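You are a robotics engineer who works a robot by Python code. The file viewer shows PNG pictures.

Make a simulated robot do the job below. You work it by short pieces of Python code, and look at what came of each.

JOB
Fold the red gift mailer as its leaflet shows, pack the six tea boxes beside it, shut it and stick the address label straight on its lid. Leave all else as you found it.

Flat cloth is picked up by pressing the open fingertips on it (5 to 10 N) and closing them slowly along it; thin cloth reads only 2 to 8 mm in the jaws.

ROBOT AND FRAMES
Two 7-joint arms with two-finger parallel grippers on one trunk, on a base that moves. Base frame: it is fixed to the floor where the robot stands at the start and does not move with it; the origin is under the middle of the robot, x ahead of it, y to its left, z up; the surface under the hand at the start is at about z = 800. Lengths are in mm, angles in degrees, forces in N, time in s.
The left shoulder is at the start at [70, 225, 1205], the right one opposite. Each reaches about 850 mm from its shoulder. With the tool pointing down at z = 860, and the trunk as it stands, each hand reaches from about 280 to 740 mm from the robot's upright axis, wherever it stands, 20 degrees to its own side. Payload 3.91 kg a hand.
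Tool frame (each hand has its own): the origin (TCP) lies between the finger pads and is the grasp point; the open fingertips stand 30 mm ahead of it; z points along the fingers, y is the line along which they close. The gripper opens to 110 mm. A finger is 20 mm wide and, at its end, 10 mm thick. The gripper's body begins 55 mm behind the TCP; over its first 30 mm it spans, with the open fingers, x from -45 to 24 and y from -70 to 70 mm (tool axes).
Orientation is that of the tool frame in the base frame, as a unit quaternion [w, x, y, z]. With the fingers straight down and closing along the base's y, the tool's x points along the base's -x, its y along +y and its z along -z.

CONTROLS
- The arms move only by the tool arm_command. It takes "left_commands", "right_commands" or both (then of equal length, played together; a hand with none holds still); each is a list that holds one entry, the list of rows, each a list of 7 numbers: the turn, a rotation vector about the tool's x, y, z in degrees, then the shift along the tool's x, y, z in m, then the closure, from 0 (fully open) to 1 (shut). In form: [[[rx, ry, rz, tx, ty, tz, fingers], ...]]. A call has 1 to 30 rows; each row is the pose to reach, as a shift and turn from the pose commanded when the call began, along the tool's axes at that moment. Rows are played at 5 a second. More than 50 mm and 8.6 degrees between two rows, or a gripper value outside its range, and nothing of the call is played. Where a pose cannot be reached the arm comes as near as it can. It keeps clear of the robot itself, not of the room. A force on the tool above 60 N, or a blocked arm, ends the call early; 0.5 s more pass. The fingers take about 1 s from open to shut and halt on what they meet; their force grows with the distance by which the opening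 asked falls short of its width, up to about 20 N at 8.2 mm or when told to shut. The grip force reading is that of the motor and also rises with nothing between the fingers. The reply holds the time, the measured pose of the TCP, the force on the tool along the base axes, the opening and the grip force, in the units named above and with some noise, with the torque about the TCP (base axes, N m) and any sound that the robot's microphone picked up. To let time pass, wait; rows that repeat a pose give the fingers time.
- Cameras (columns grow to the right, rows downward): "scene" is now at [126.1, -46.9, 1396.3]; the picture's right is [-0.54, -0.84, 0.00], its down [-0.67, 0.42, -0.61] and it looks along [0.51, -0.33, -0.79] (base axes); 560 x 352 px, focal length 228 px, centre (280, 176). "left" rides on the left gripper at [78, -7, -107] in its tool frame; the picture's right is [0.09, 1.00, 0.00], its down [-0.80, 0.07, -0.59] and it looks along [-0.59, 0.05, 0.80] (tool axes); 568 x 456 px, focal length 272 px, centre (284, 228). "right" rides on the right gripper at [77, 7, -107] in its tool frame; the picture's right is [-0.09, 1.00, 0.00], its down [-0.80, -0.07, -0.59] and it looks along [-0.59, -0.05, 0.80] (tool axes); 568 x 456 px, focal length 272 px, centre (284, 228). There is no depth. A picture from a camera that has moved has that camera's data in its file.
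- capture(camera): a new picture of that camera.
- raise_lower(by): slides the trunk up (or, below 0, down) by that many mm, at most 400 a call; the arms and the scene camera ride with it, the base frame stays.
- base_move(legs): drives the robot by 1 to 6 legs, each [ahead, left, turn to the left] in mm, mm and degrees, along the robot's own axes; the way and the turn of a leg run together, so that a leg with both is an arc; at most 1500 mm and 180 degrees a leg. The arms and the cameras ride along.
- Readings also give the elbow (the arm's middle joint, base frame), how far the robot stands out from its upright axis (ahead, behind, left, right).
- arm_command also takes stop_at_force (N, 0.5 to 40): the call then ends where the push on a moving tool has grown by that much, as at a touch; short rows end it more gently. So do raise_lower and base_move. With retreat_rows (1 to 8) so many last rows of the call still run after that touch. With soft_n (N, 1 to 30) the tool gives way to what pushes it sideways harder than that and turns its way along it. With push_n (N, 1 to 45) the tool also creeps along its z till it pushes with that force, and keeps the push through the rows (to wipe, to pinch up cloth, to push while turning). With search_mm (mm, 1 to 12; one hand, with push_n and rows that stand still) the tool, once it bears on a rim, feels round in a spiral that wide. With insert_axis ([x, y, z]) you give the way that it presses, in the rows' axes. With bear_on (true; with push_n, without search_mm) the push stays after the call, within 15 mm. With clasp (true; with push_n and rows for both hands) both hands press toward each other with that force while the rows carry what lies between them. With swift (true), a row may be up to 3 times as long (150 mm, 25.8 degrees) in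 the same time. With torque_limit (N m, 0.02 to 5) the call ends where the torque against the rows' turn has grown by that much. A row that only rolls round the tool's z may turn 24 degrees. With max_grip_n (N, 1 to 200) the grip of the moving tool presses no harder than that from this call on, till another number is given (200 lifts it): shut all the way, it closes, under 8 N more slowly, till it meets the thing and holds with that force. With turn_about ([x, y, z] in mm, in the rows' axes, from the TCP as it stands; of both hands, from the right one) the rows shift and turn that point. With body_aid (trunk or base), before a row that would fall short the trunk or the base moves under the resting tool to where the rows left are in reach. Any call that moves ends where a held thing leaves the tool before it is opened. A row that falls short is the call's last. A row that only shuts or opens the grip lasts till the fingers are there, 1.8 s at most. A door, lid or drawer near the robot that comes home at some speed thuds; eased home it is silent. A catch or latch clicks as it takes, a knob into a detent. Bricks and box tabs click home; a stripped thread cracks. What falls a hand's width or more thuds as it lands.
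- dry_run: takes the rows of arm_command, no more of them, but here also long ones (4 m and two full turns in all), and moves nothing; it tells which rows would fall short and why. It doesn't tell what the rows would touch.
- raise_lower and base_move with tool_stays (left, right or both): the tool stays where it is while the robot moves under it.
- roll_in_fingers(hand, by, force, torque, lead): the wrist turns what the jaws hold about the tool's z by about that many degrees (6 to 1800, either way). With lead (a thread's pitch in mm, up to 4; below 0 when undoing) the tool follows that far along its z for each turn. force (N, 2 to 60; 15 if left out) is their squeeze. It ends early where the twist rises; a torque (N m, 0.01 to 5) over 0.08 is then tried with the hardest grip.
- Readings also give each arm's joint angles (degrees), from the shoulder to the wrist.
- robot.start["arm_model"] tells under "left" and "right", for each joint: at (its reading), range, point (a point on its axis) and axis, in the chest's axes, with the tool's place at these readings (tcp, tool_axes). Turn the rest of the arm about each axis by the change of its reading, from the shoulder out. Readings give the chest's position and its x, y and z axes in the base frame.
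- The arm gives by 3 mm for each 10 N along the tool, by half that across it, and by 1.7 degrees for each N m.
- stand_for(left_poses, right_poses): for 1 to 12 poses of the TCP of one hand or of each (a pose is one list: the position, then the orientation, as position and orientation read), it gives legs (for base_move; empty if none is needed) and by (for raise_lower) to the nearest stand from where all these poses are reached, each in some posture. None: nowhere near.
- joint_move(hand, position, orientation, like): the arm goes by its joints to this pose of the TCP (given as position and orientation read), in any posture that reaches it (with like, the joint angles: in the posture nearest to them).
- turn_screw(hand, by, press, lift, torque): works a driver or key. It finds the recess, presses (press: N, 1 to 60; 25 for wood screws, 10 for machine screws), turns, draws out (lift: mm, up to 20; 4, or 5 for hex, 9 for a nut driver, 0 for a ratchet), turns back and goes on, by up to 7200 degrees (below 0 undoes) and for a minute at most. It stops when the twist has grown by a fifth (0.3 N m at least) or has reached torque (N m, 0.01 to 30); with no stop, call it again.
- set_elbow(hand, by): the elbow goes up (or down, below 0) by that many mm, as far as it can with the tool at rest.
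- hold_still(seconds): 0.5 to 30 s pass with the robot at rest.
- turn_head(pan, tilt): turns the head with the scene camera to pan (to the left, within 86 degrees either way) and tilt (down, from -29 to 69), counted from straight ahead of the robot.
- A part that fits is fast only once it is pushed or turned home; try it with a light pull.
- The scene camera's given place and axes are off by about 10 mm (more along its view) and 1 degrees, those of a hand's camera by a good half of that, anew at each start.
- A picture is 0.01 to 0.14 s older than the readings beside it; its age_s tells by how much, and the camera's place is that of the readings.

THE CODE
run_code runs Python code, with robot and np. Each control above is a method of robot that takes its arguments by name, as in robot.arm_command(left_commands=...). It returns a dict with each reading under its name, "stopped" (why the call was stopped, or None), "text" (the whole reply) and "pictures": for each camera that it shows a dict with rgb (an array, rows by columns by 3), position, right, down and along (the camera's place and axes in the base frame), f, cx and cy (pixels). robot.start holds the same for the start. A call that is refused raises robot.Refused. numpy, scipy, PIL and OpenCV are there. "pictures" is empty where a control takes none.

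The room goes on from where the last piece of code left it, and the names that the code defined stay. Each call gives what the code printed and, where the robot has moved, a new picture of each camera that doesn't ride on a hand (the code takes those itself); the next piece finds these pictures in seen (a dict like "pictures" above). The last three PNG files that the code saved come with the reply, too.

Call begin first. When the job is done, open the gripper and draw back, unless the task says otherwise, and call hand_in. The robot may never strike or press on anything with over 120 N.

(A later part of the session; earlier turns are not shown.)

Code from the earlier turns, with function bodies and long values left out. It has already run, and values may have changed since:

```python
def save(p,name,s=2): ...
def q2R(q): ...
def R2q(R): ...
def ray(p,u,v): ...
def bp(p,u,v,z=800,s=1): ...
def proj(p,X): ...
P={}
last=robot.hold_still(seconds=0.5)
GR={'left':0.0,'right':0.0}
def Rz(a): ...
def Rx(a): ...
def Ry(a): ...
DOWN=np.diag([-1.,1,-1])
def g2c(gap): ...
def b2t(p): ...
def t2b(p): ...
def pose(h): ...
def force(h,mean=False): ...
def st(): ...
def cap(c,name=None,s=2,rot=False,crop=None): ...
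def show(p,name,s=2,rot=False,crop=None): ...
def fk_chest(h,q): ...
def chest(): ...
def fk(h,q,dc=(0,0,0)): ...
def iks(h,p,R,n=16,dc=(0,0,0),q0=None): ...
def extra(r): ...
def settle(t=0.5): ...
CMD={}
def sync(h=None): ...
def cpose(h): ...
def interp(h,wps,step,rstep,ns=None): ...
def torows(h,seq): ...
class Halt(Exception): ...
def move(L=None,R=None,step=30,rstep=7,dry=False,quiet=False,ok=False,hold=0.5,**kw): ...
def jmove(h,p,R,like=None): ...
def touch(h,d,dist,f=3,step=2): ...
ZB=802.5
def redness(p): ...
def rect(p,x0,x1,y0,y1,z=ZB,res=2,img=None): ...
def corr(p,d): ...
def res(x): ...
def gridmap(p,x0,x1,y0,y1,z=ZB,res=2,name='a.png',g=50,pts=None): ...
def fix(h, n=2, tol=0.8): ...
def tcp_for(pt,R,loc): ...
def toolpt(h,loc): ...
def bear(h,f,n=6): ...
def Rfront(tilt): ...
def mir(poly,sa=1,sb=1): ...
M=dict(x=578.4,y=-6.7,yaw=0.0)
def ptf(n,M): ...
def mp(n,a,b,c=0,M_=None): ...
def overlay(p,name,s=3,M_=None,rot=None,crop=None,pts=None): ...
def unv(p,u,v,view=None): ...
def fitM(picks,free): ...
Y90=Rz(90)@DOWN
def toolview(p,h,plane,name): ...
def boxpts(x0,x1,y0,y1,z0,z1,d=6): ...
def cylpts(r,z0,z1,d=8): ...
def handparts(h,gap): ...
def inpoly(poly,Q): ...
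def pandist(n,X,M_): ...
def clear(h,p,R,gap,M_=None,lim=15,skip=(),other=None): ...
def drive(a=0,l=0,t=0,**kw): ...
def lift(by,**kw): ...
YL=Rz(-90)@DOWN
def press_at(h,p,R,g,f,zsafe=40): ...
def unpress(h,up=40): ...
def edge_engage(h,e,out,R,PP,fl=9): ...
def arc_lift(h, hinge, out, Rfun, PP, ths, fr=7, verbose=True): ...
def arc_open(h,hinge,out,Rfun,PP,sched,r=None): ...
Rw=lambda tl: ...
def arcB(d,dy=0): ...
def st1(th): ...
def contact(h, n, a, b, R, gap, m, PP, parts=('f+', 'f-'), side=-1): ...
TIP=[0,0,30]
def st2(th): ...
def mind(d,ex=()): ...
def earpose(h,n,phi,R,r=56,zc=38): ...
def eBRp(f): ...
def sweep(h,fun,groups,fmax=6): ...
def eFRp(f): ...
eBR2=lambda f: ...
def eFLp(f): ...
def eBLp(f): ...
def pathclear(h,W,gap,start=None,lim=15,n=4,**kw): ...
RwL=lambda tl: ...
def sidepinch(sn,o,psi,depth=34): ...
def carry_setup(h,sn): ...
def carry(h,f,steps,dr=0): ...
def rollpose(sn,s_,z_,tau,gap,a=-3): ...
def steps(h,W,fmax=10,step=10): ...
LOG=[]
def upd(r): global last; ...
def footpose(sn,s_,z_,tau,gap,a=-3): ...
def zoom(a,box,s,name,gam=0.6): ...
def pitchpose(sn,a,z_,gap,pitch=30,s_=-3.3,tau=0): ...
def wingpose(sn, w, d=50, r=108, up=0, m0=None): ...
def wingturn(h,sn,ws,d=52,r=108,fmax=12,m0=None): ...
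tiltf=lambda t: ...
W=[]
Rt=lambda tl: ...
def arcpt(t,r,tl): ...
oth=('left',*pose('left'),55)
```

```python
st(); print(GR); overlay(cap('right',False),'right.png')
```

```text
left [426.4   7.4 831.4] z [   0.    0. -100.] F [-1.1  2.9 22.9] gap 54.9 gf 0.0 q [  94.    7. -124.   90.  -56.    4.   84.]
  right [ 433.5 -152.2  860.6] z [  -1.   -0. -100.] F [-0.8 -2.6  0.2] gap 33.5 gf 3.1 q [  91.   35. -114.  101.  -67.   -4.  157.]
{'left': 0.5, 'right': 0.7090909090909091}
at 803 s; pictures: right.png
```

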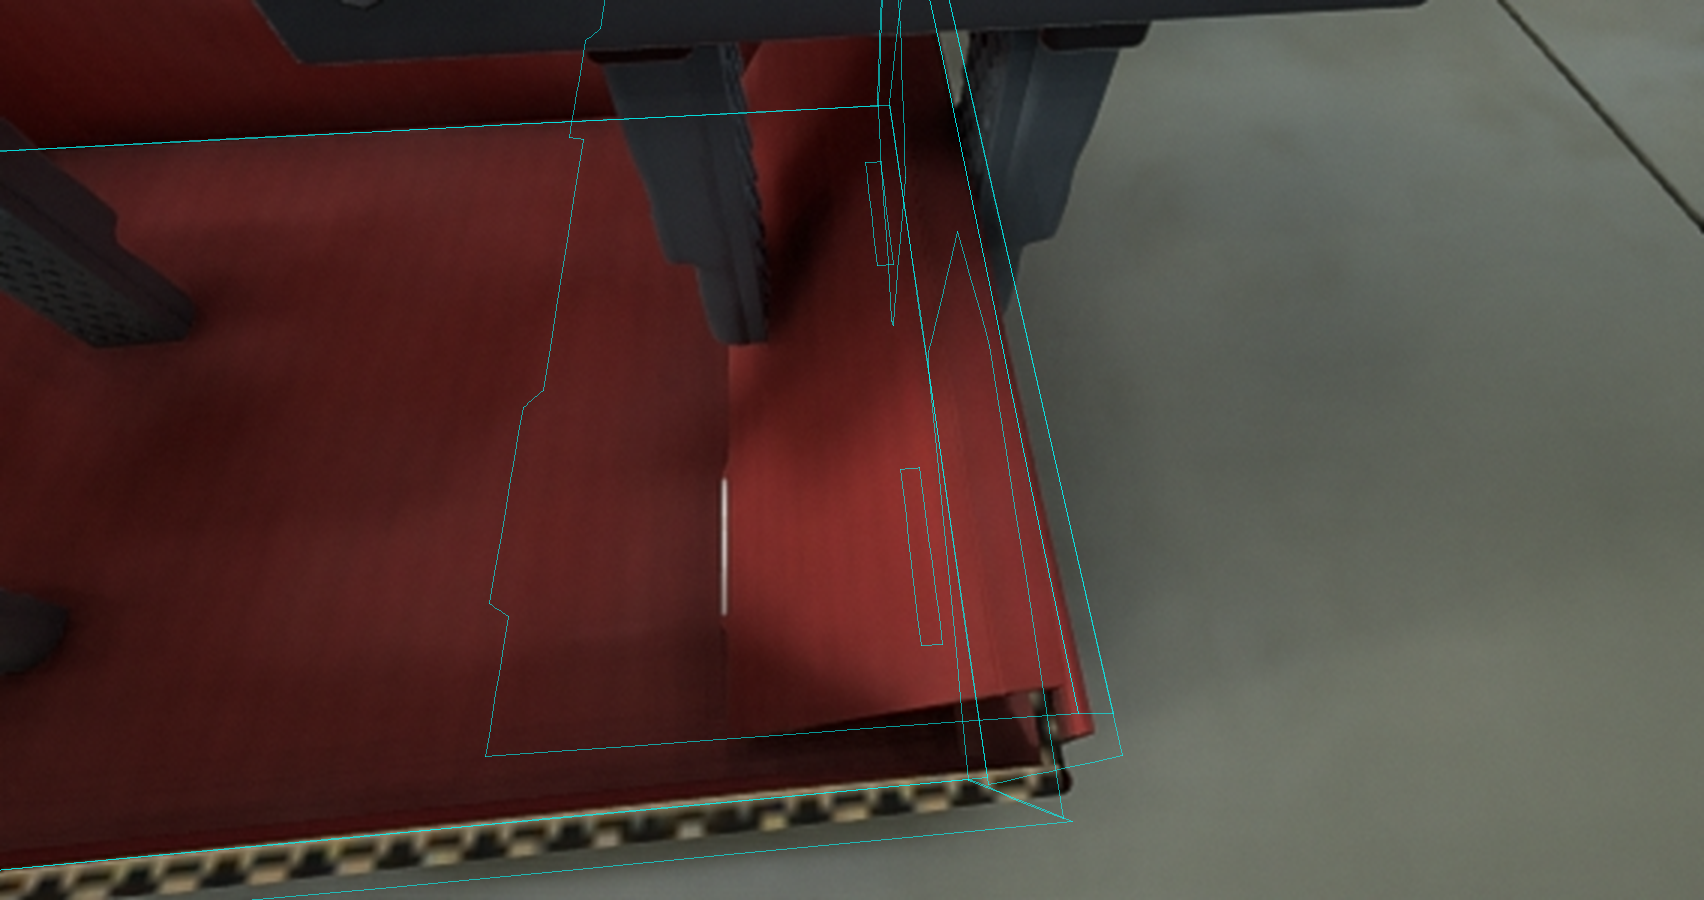

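```python
for z_,g_ in ((25,28),(23,21),(22,15)):
    r=move(R=[rollpose('R',3,z_,0,g_)],quiet=True,ok=True); print(r['stopped'],force('right',True),last['right_finger_gap'],last['right_grip_force'])
M.update(oR=90,sR=65,iR=110)
W=[pitchpose('R',10,25,15,12,-3.5),pitchpose('R',35,26,14,30,-3.5)]
r=move(R=W,step=8,rstep=4,ok=True); st()
cap('right','right.png',2,rot=True)
```

```text
off target right [-0.6  1.7  1.2] 0.1 F [-1.2 -1.9  3. ]
None [-1.2 -1.9  3. ] 29.0 2.3
  off target right [1.1 2.1 2. ] 0.5 F [-1.4  0.1  3.5]
None [-1.4  0.1  3.5] 24.6 8.3
  off target right [0.4 3.3 5.2] 1.0 F [-5.2 -0.6  8.9]
None [-5.2 -0.6  8.9] 23.1 16.9
  off target right [-5.6  5.2  5.1] 1.8 F [-10.9   3.   11.5]
  left [428.    6.8 832.6] z [   0.   -1. -100.] F [ 4.8 -1.5 22.3] gap 53.0 gf 0.1 q [  93.    7. -124.   89.  -56.    4.   83.]
  right [ 451.  -158.9  859.6] z [ 49.   1. -87.] F [-10.9   3.   11.5] gap 20.8 gf 16.6 q [  85.   45. -117.  116.  -48.  -42.  150.]
at 810 s; pictures: scene, right.png
```

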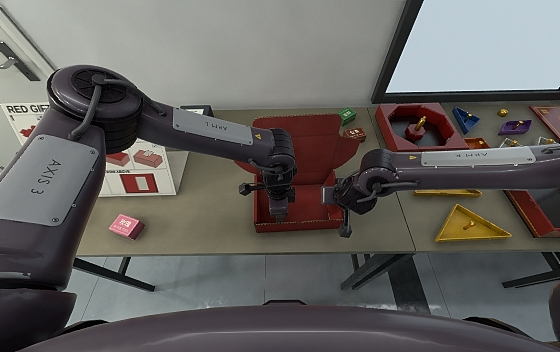

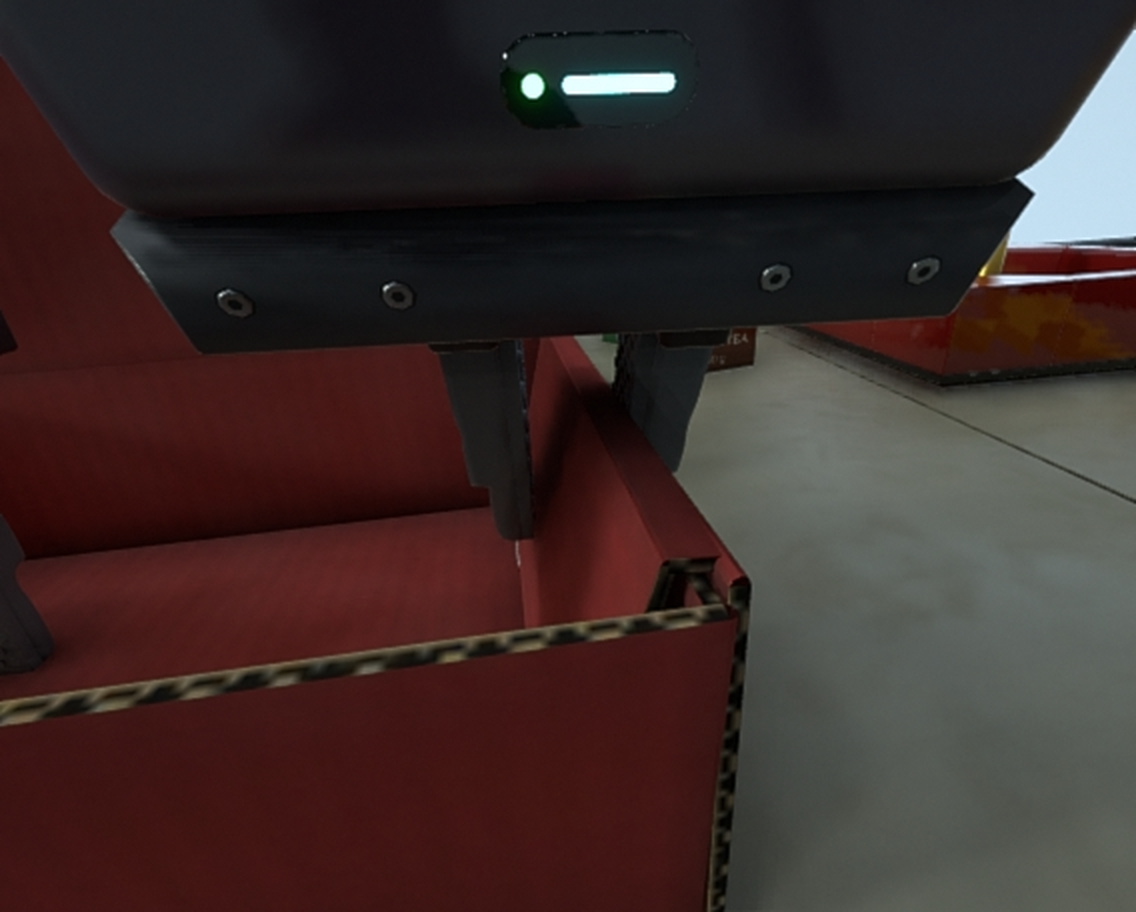

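```python
p,R=pose('right'); CMD['right']=(p,R)
r=upd(robot.arm_command(right_commands=[[[0,0,0,0,0,0,g2c(27)]]*3])); GR['right']=g2c(27); settle(); sync('right'); st()
p,R=pose('right'); print(p+R@TIP)
cap('right',False); overlay(P['right'],'right.png',s=2,crop=(0,0,568,456)); overlay(cap('left',False),'left.png')
```

```text
left [428.    6.8 832.6] z [   0.   -1. -100.] F [ 2.7 -0.8 23.9] gap 53.0 gf 0.0 q [  94.    7. -124.   90.  -56.    3.   84.]
  right [ 452.6 -159.   860.1] z [ 50.   3. -87.] F [-0.6  1.8  0.2] gap 27.2 gf 1.0 q [  86.   46. -117.  116.  -47.  -42.  149.]
[ 467.5 -158.1  834.1]
at 812 s; pictures: scene, right.png, left.png
```

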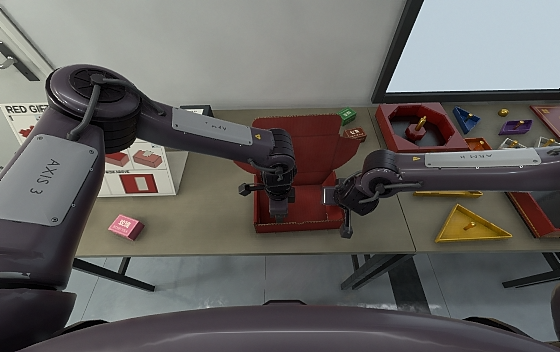

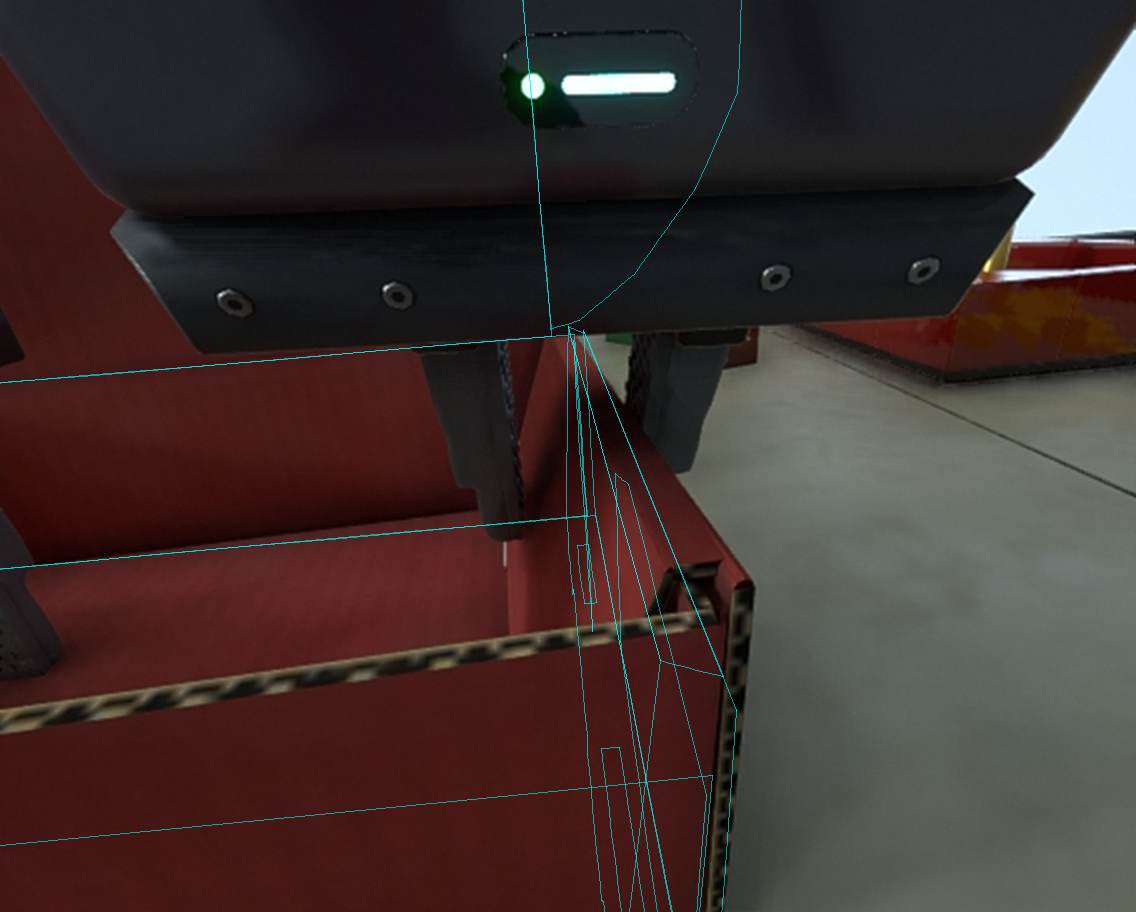

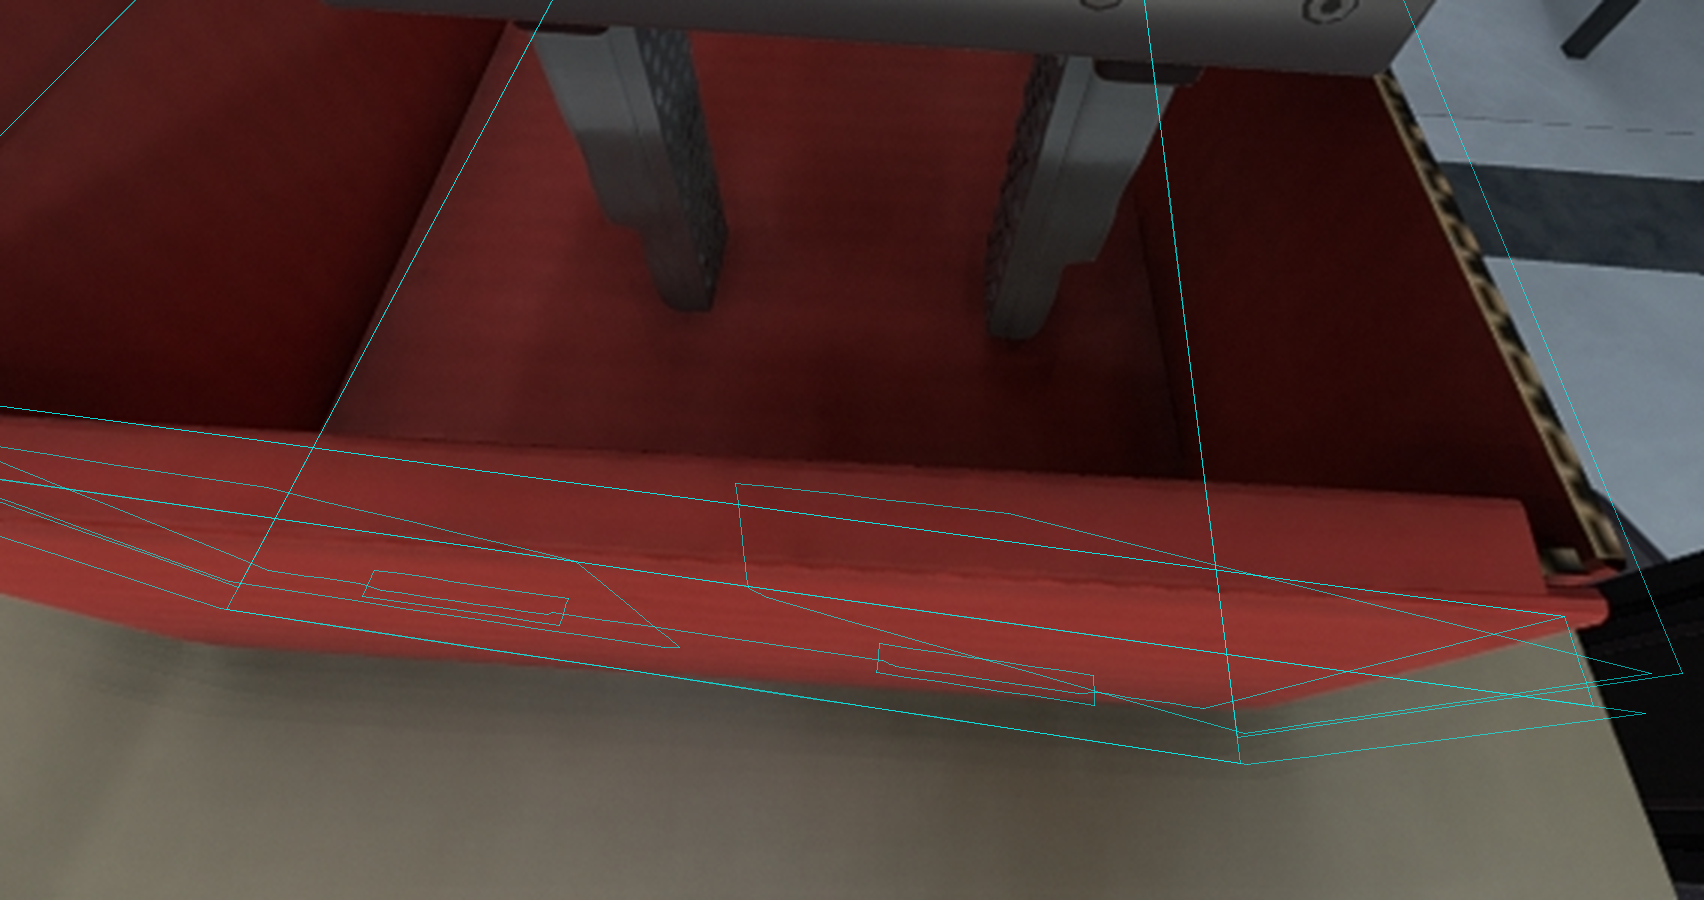

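```python
pr,pl=P['right'],P['left']
fitM([(pr,'oR',-80,-197,742,588),(pr,'F',-152,-120,722,614),(pl,'oL',-80,197,1597,606),(pl,'oL',-80,123.3,1250,700),(pl,'oL',80,123.3,205,634),(pl,'F',-152,120,1606,560)],['x','y','yaw','F','oR','oL'])
M.update(sR=85,iR=72)
overlay(pr,'right.png',s=2,crop=(0,0,568,456)); overlay(pl,'left.png')
```

```text
{'x': 447.7, 'y': -45.8, 'yaw': 1.7, 'F': 87.4, 'oR': 90.6, 'oL': 90.3} res [ 0.1  0.8 -2.2  2.  -1.5  0.7  3.6 -2.8 -1.8  2.3 -0.4 -2.8]
at 812 s; pictures: right.png, left.png
```

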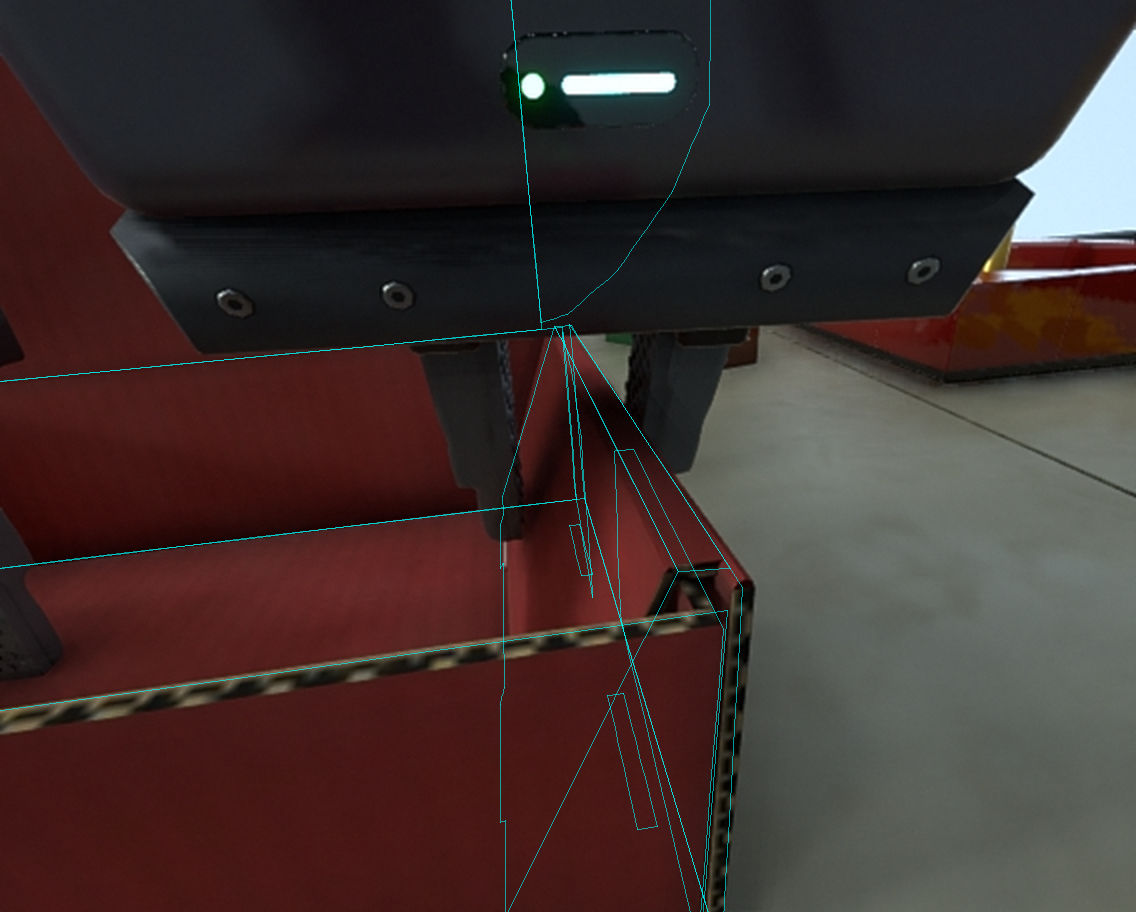

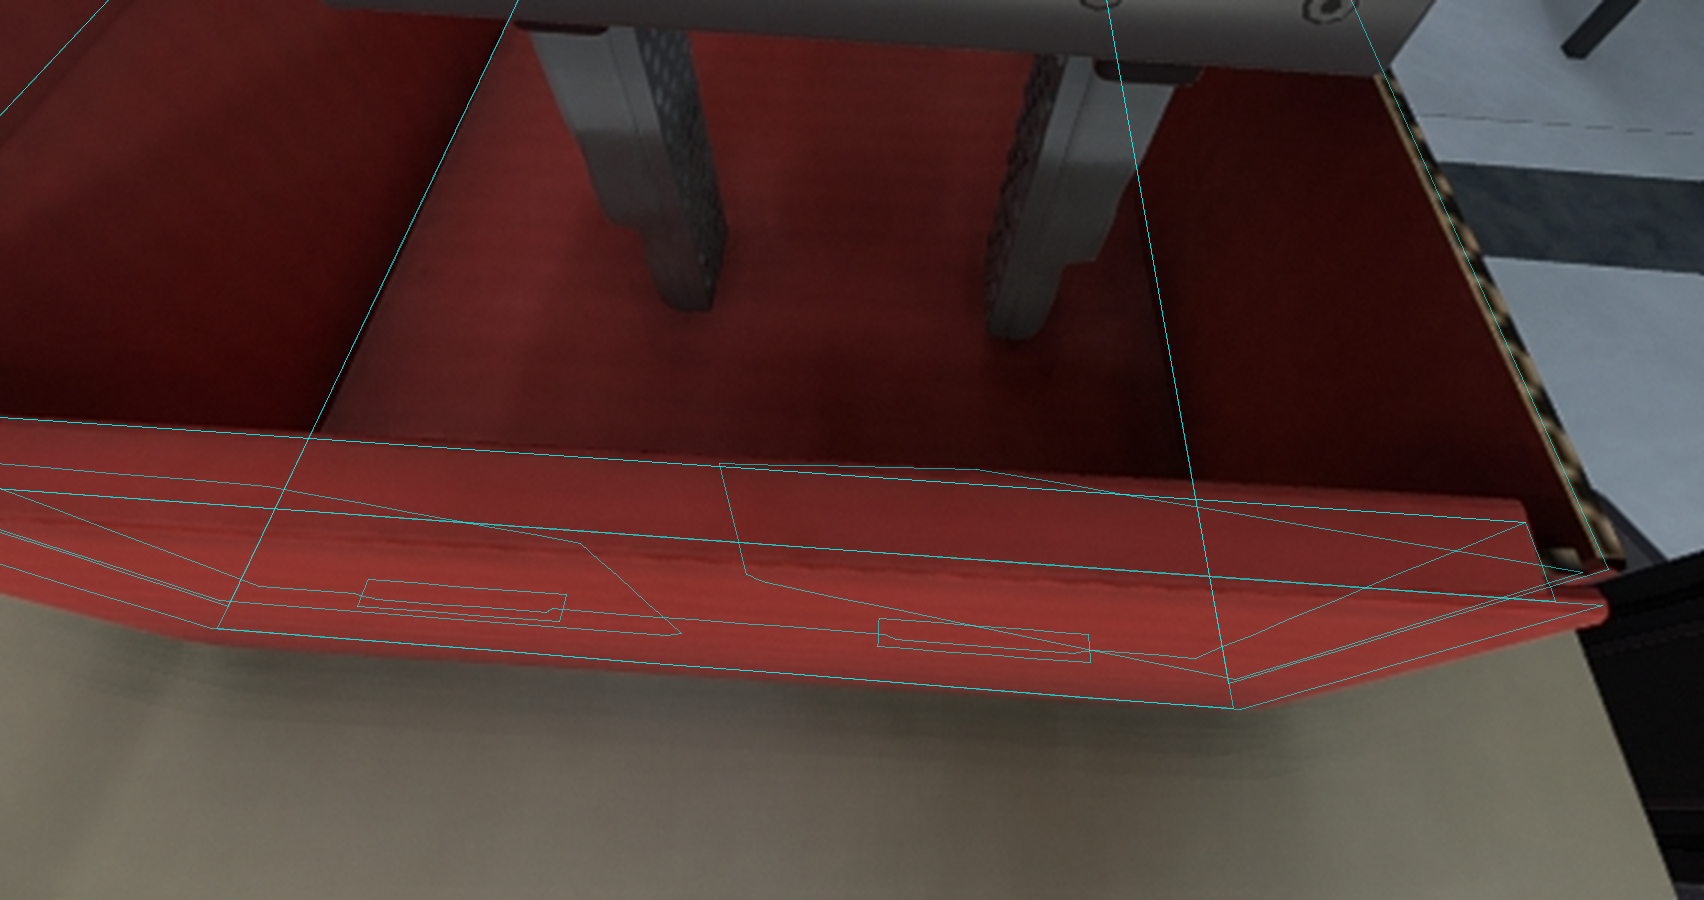

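```python
M['yaw']=2.1
def pp(a,z_,gap,so=2.0): return pitchpose('R',a,z_,gap,30,so-gap/2)
r=move(R=[pp(20,27,32,4),pp(26,21,33,4),pp(28,16,34,4)],step=4,ok=True,quiet=True); fix('right',1); st()
for z_,g_ in ((16,29),(16.5,26),(17.5,23),(18.5,20),(19.5,17),(20,14),(20,11)):
    r=move(R=[pp(28,z_,g_)],quiet=True,ok=True,hold=0); settle()
    F=force('right',True); print(g_,r['stopped'],F,last['right_finger_gap'],last['right_grip_force'],toolpt('right',TIP))
    if np.linalg.norm(F)>12: break
cap('right','right.png',2,rot=True)
```

```text
off target right [ 4.2 -1.6 -3.5] 1.9 F [-1.1  5.6  2.8]
  off target right [-0.7 -3.7 -2. ] 0.4 F [-0.4  1.   0.1]
  left [427.9   6.7 832.6] z [   0.   -0. -100.] F [ 2.8 -0.9 21.6] gap 53.0 gf 0.0 q [  94.    7. -124.   90.  -56.    3.   84.]
  right [ 464.  -159.2  842.5] z [ 50.   1. -87.] F [-0.4  1.   0.1] gap 34.2 gf 0.6 q [  84.   44. -118.  112.  -44.  -42.  145.]
29 None [-0.7  3.3  0.9] 30.0 1.3 [ 477.9 -157.3  817.4]
26 None [ 0.4  7.  -0.3] 27.3 3.9 [ 478.9 -157.6  817.9]
23 None [-0.2  8.5 -0.9] 25.5 4.2 [ 477.8 -157.8  818.5]
20 None [-2.1  7.8 -0.1] 22.5 6.1 [ 477.6 -158.5  819.7]
17 None [-2.   8.8  0.1] 20.1 7.2 [ 479.2 -160.7  819.7]
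14 None [-2.5  8.8  0. ] 17.5 9.5 [ 477.1 -160.6  821.3]
11 None [-3.   7.1  0.4] 14.1 9.7 [ 478.1 -162.6  820.2]
at 825 s; pictures: scene, right.png
```

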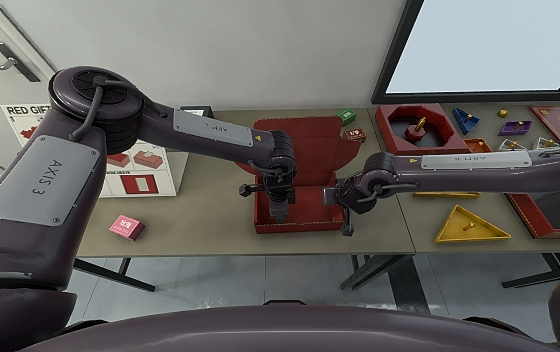

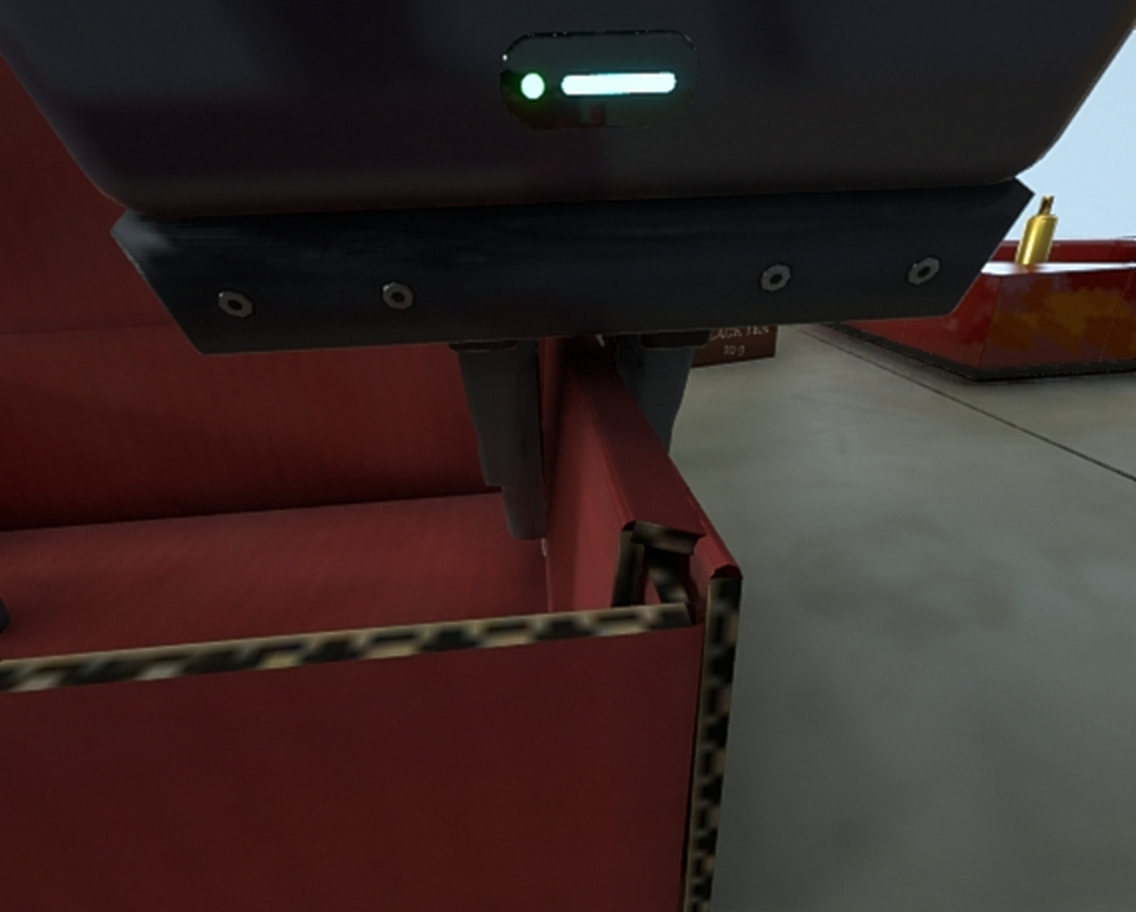

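```python
for g_ in (8,5):
    p,R=cpose('right'); F=force('right',True)
    r=move(R=[(p+np.array([F[0]*0.2,F[1]*0.2-1.0,0]),R,g2c(g_))]*2,quiet=True,ok=True,hold=0); settle()
    print(g_,r['stopped'],force('right',True),last['right_finger_gap'],last['right_grip_force'],toolpt('right',TIP))
    if LOG[1:]: break
cap('right','right.png',2,rot=True)
```

```text
8 None [-1.6  6.3  0.4] 12.8 10.7 [ 478.1 -163.2  821.4]
5 None [-4.   3.9  0.4] 9.1 13.1 [ 476.6 -165.6  820.6]
at 828 s; pictures: scene, right.png
```

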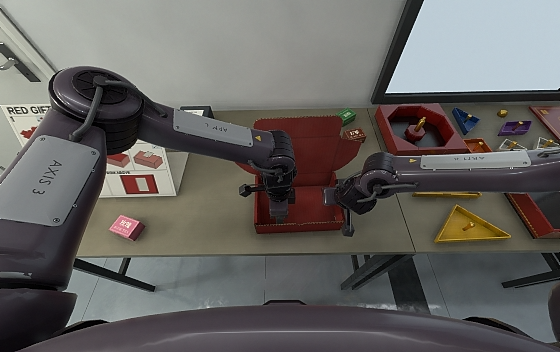

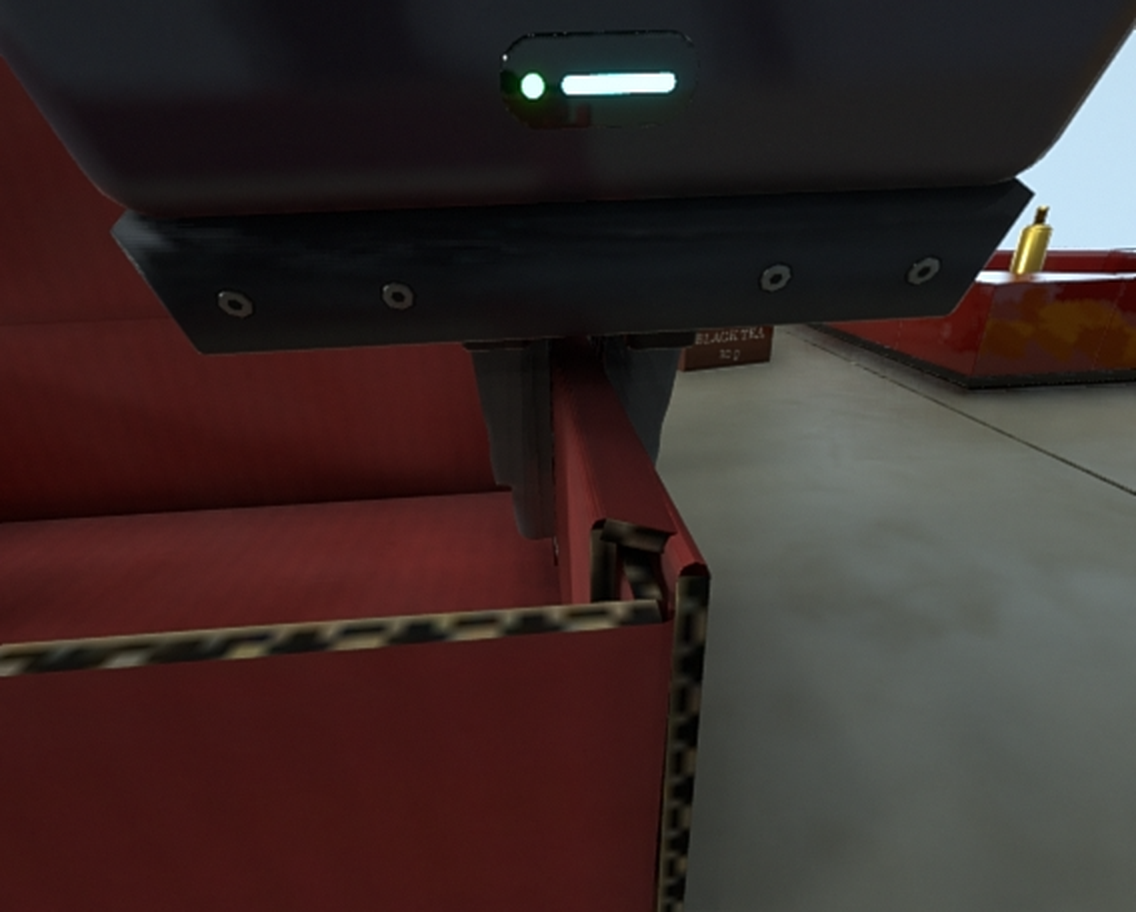

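```python
p,R=pose('right'); CMD['right']=(p,R)
r=move(R=[(p,R,g2c(9.8))]*3,quiet=True,ok=True); print(force('right',True),last['right_finger_gap'],last['right_grip_force'])
sync('right'); p0,R0=cpose('right'); n0=len(LOG)
for dz in (3,6,8,10,12,14,16,18):
    r=move(R=[(p0-[0,0,dz],R0)],step=1.5,quiet=True,ok=True,hold=0); settle()
    print(dz,'tipz',round(toolpt('right',TIP)[2]-ZB,1),force('right',True),last['right_finger_gap'],r['stopped'])
    if len(LOG)>n0 or force('right',True)[2]>22: break
cap('right','right.png',2,rot=True)
```

```text
**  heard: click, click
[-0.5  0.   0. ] 10.1 0.1
3 tipz 15.9 [-0.8  2.3  1.6] 10.7 None
6 tipz 13.3 [-0.3  3.5  2.2] 11.1 None
8 tipz 12.9 [0.3 3.8 2.1] 11.1 None
10 tipz 12.1 [-0.2  2.6  4. ] 10.7 None
12 tipz 10.5 [-2.3  1.6  8.2] 10.7 None
14 tipz 10.7 [ 0.3  2.5 11.6] 10.7 None
16 tipz 10.4 [ 0.5  2.4 15.2] 10.8 None
18 tipz 9.3 [-2.5  1.3 20.1] 10.7 None
at 840 s; pictures: scene, right.png
```

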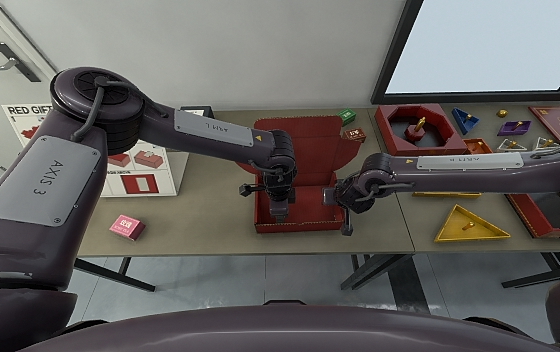

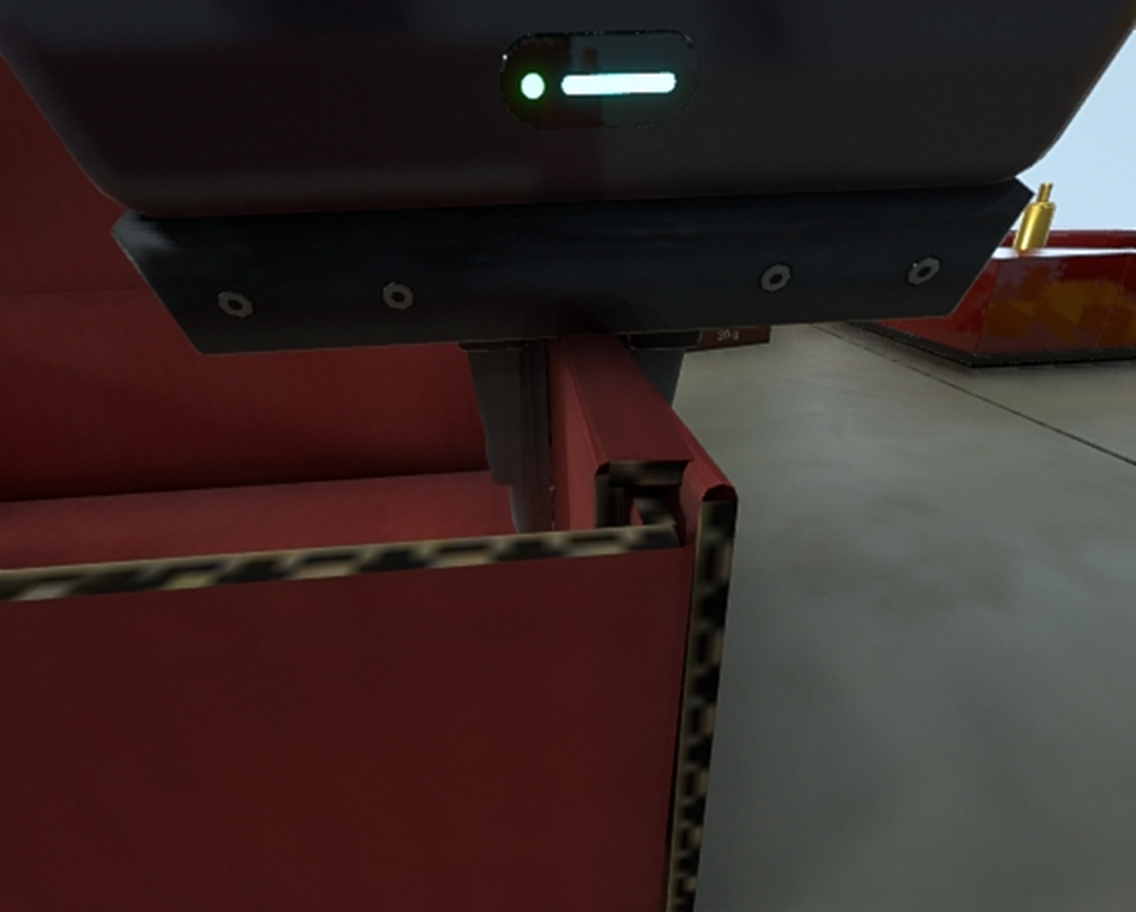

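```python
move(R=[(p0+[0,0,3],R0,g2c(14))],step=4,quiet=True,ok=True)
move(R=[(p0+[0,0,6],R0,g2c(40))]*2,quiet=True,ok=True); st()
M.update(oR=90,sR=88,iR=92)
move(R=[(p0+[-15,0,85],R0),(np.array([410,-200,1000.]),Rz(45)@DOWN,g2c(80)),(np.array([410,-170,1000.]),Y90,0.0)],quiet=True)
unpress('left',110)
move(L=[(np.array([410,90,1000.]),YL,0.0)],quiet=True); st()
overlay(cap('left',False),'left.png'); overlay(cap('right',False),'right.png')
```

```text
off target right [ 3.1 -1.6  1.6] 0.8 F [-0.1 -0.  -0. ]
  off target right [ 4.1 -1.5  0.7] 0.7 F [ 0.3 -0.2 -0.3]
  left [427.    6.3 833.2] z [   0.   -1. -100.] F [ 1.6 -1.7 21.2] gap 53.9 gf 0.1 q [  93.    6. -125.   89.  -55.    3.   83.]
  right [ 465.8 -167.4  853.1] z [ 50.   1. -87.] F [ 0.3 -0.2 -0.3] gap 40.6 gf 0.0 q [  84.   46. -117.  112.  -45.  -42.  144.]
  off target right [ 3.1 -0.9  0.7] 0.7 F [ 0.1 -0.5 -0.1]
unpress [422.7   9.2 845.7] [-0.6 -0.3 -0.1]
  off target left [ 3.6 -1.5  2.5] 0.3 F [-0.3  0.2  0.1]
  left [ 411.    90.6 1001.1] z [  -0.   -0. -100.] F [-0.1 -0.2  0.4] gap 109.5 gf 0.0 q [ 115.   28. -116.  114.  -69.   14.   83.]
  right [ 413.5 -170.7  999.8] z [   0.   -1. -100.] F [-0.4  0.6  0.1] gap 110.0 gf 0.0 q [ 120.   39. -123.  118.  -68.   14.   75.]
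at 853 s; pictures: scene, left.png, right.png
```

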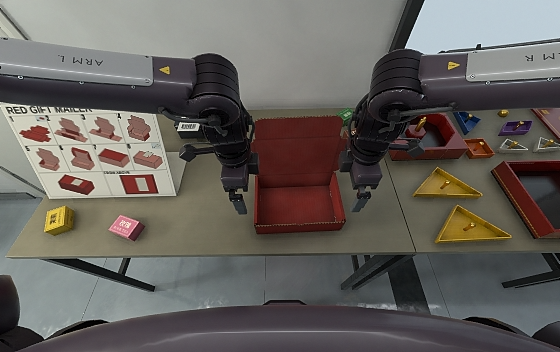

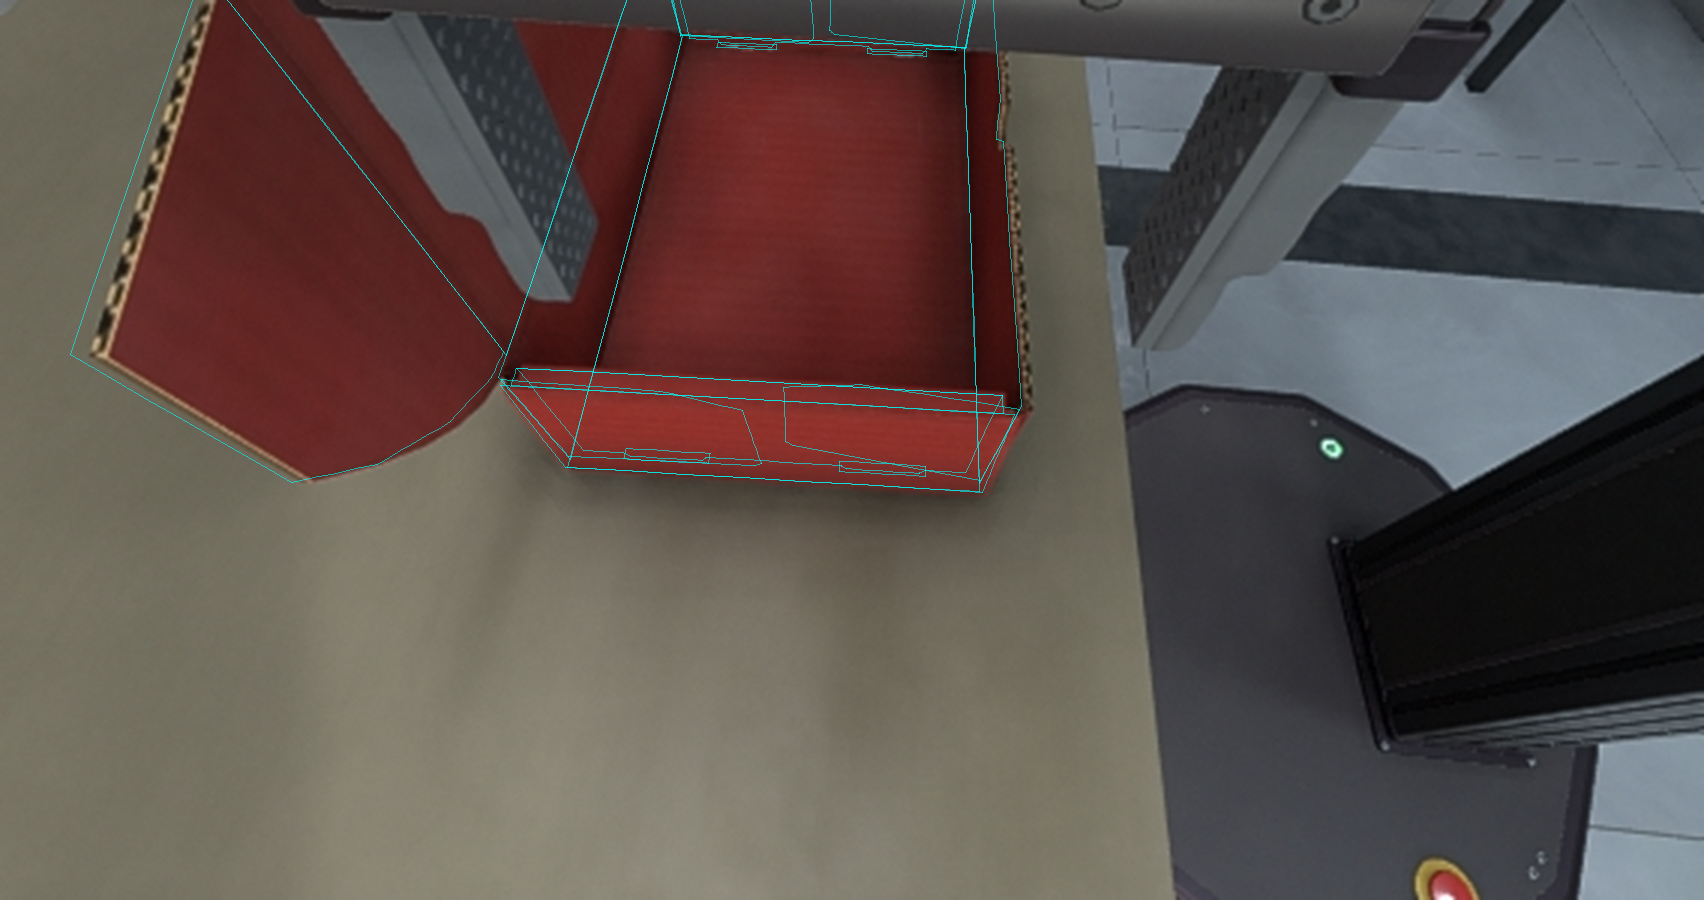

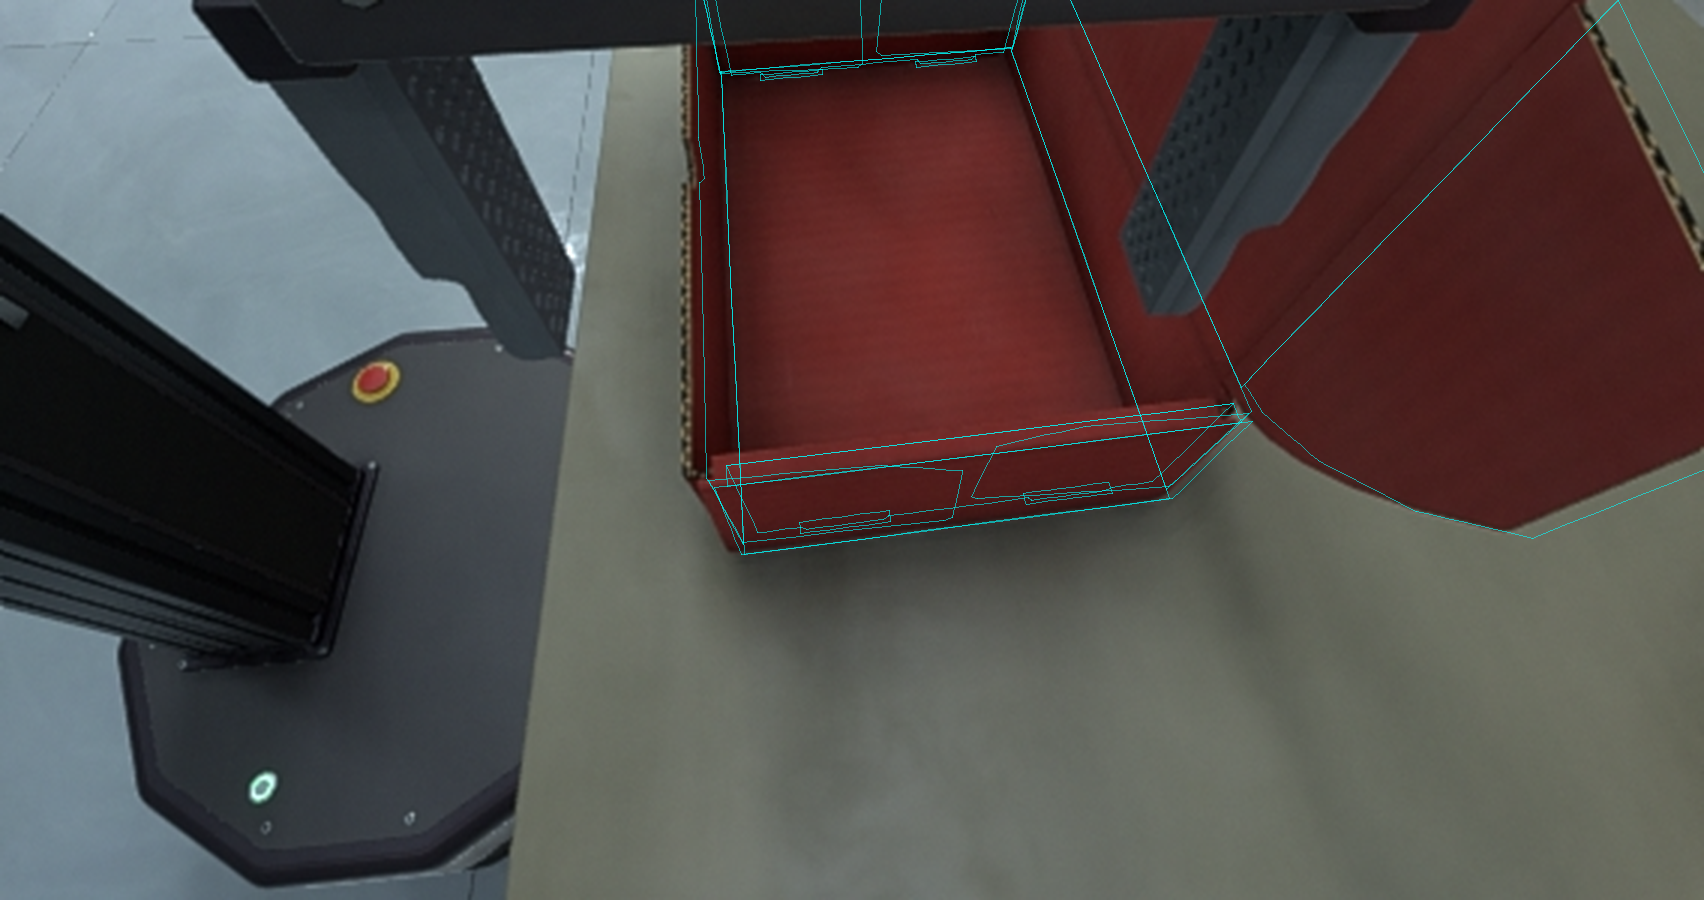

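```python
pr,pl=P['right'],P['left']
fitM([(pr,'F',-152,-120,690,474),(pr,'oR',-80,-123.3,730,549),(pr,'oR',80,-123.3,1163,496),(pr,'oR',80,-197,1240,418),(pr,'wR',221,-176,1508,530),
      (pl,'F',-152,120,1027,408),(pl,'oL',-80,123.3,985,494),(pl,'oL',80,123.3,567,468),(pl,'oL',80,197,503,385),(pl,'wL',279,176,98,355),(pl,'wL',221,176,308,480)],['x','y','yaw','F','B','lid','wR'])
```

```text
{'x': 445.4, 'y': -44.8, 'yaw': 1.6, 'F': 86.7, 'B': 89.6, 'lid': -0.2, 'wR': -4.2} res [-0.4  0.2 -0.3 -0.4  0.1 -0.4 -0.1 -0.8 -0.5 -2.4 -0.4 -1.1 -0.1 -0.6 -0.1  0.1  0.1 -0.2  0.  -0.9 -0.1 -1.5]
at 853 s; pictures: none, as the robot has not moved
```

```python
move(L=[(np.array([360,170,1080.]),YL),(np.array([330,230,1150.]),YL)],R=[(np.array([400,-320,1020.]),Y90),(np.array([560,-330,1030.]),Rz(20)@Ry(-10)@DOWN)],quiet=True)
drive(120); st()
move(R=[(np.array([745,-310,960.]),Rz(10)@Ry(-10)@DOWN)],quiet=True); st()
p=cap('right','right.png',3,rot=True,crop=(0,0,568,300))
```

```text
off target left [-0.8  2.3  0.5] 0.2 F [ 0.2  0.  -0.1]
  off target right [ 2.6 -0.2  1.2] 0.4 F [ 0.3  0.4 -0.1]
 None
robot [113.   -1.9   0. ] 0.20000000000000284
  left [ 451.4  232.1 1150.8] z [  -0.   -1. -100.] F [0.1 0.2 0.4] gap 109.5 gf 0.1 q [ 156.   57. -127.  134.  -84.   39.   68.]
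  right [ 684.9 -328.6 1030.8] z [ 16.   5. -99.] F [-0.1 -0.   0.5] gap 110.0 gf 0.1 q [ 117.   50. -123.   85.  -69.   15.  105.]
  left [ 451.4  232.3 1150.3] z [  -0.   -1. -100.] F [-0. -0.  0.] gap 109.5 gf 0.1 q [ 156.   57. -127.  134.  -84.   38.   68.]
  right [ 745.4 -308.2  960.2] z [ 17.   3. -99.] F [ 0.  -0.3 -0.1] gap 110.0 gf 0.0 q [ 103.   37. -121.   67.  -62.   15.  112.]
at 862 s; pictures: scene, right.png
```

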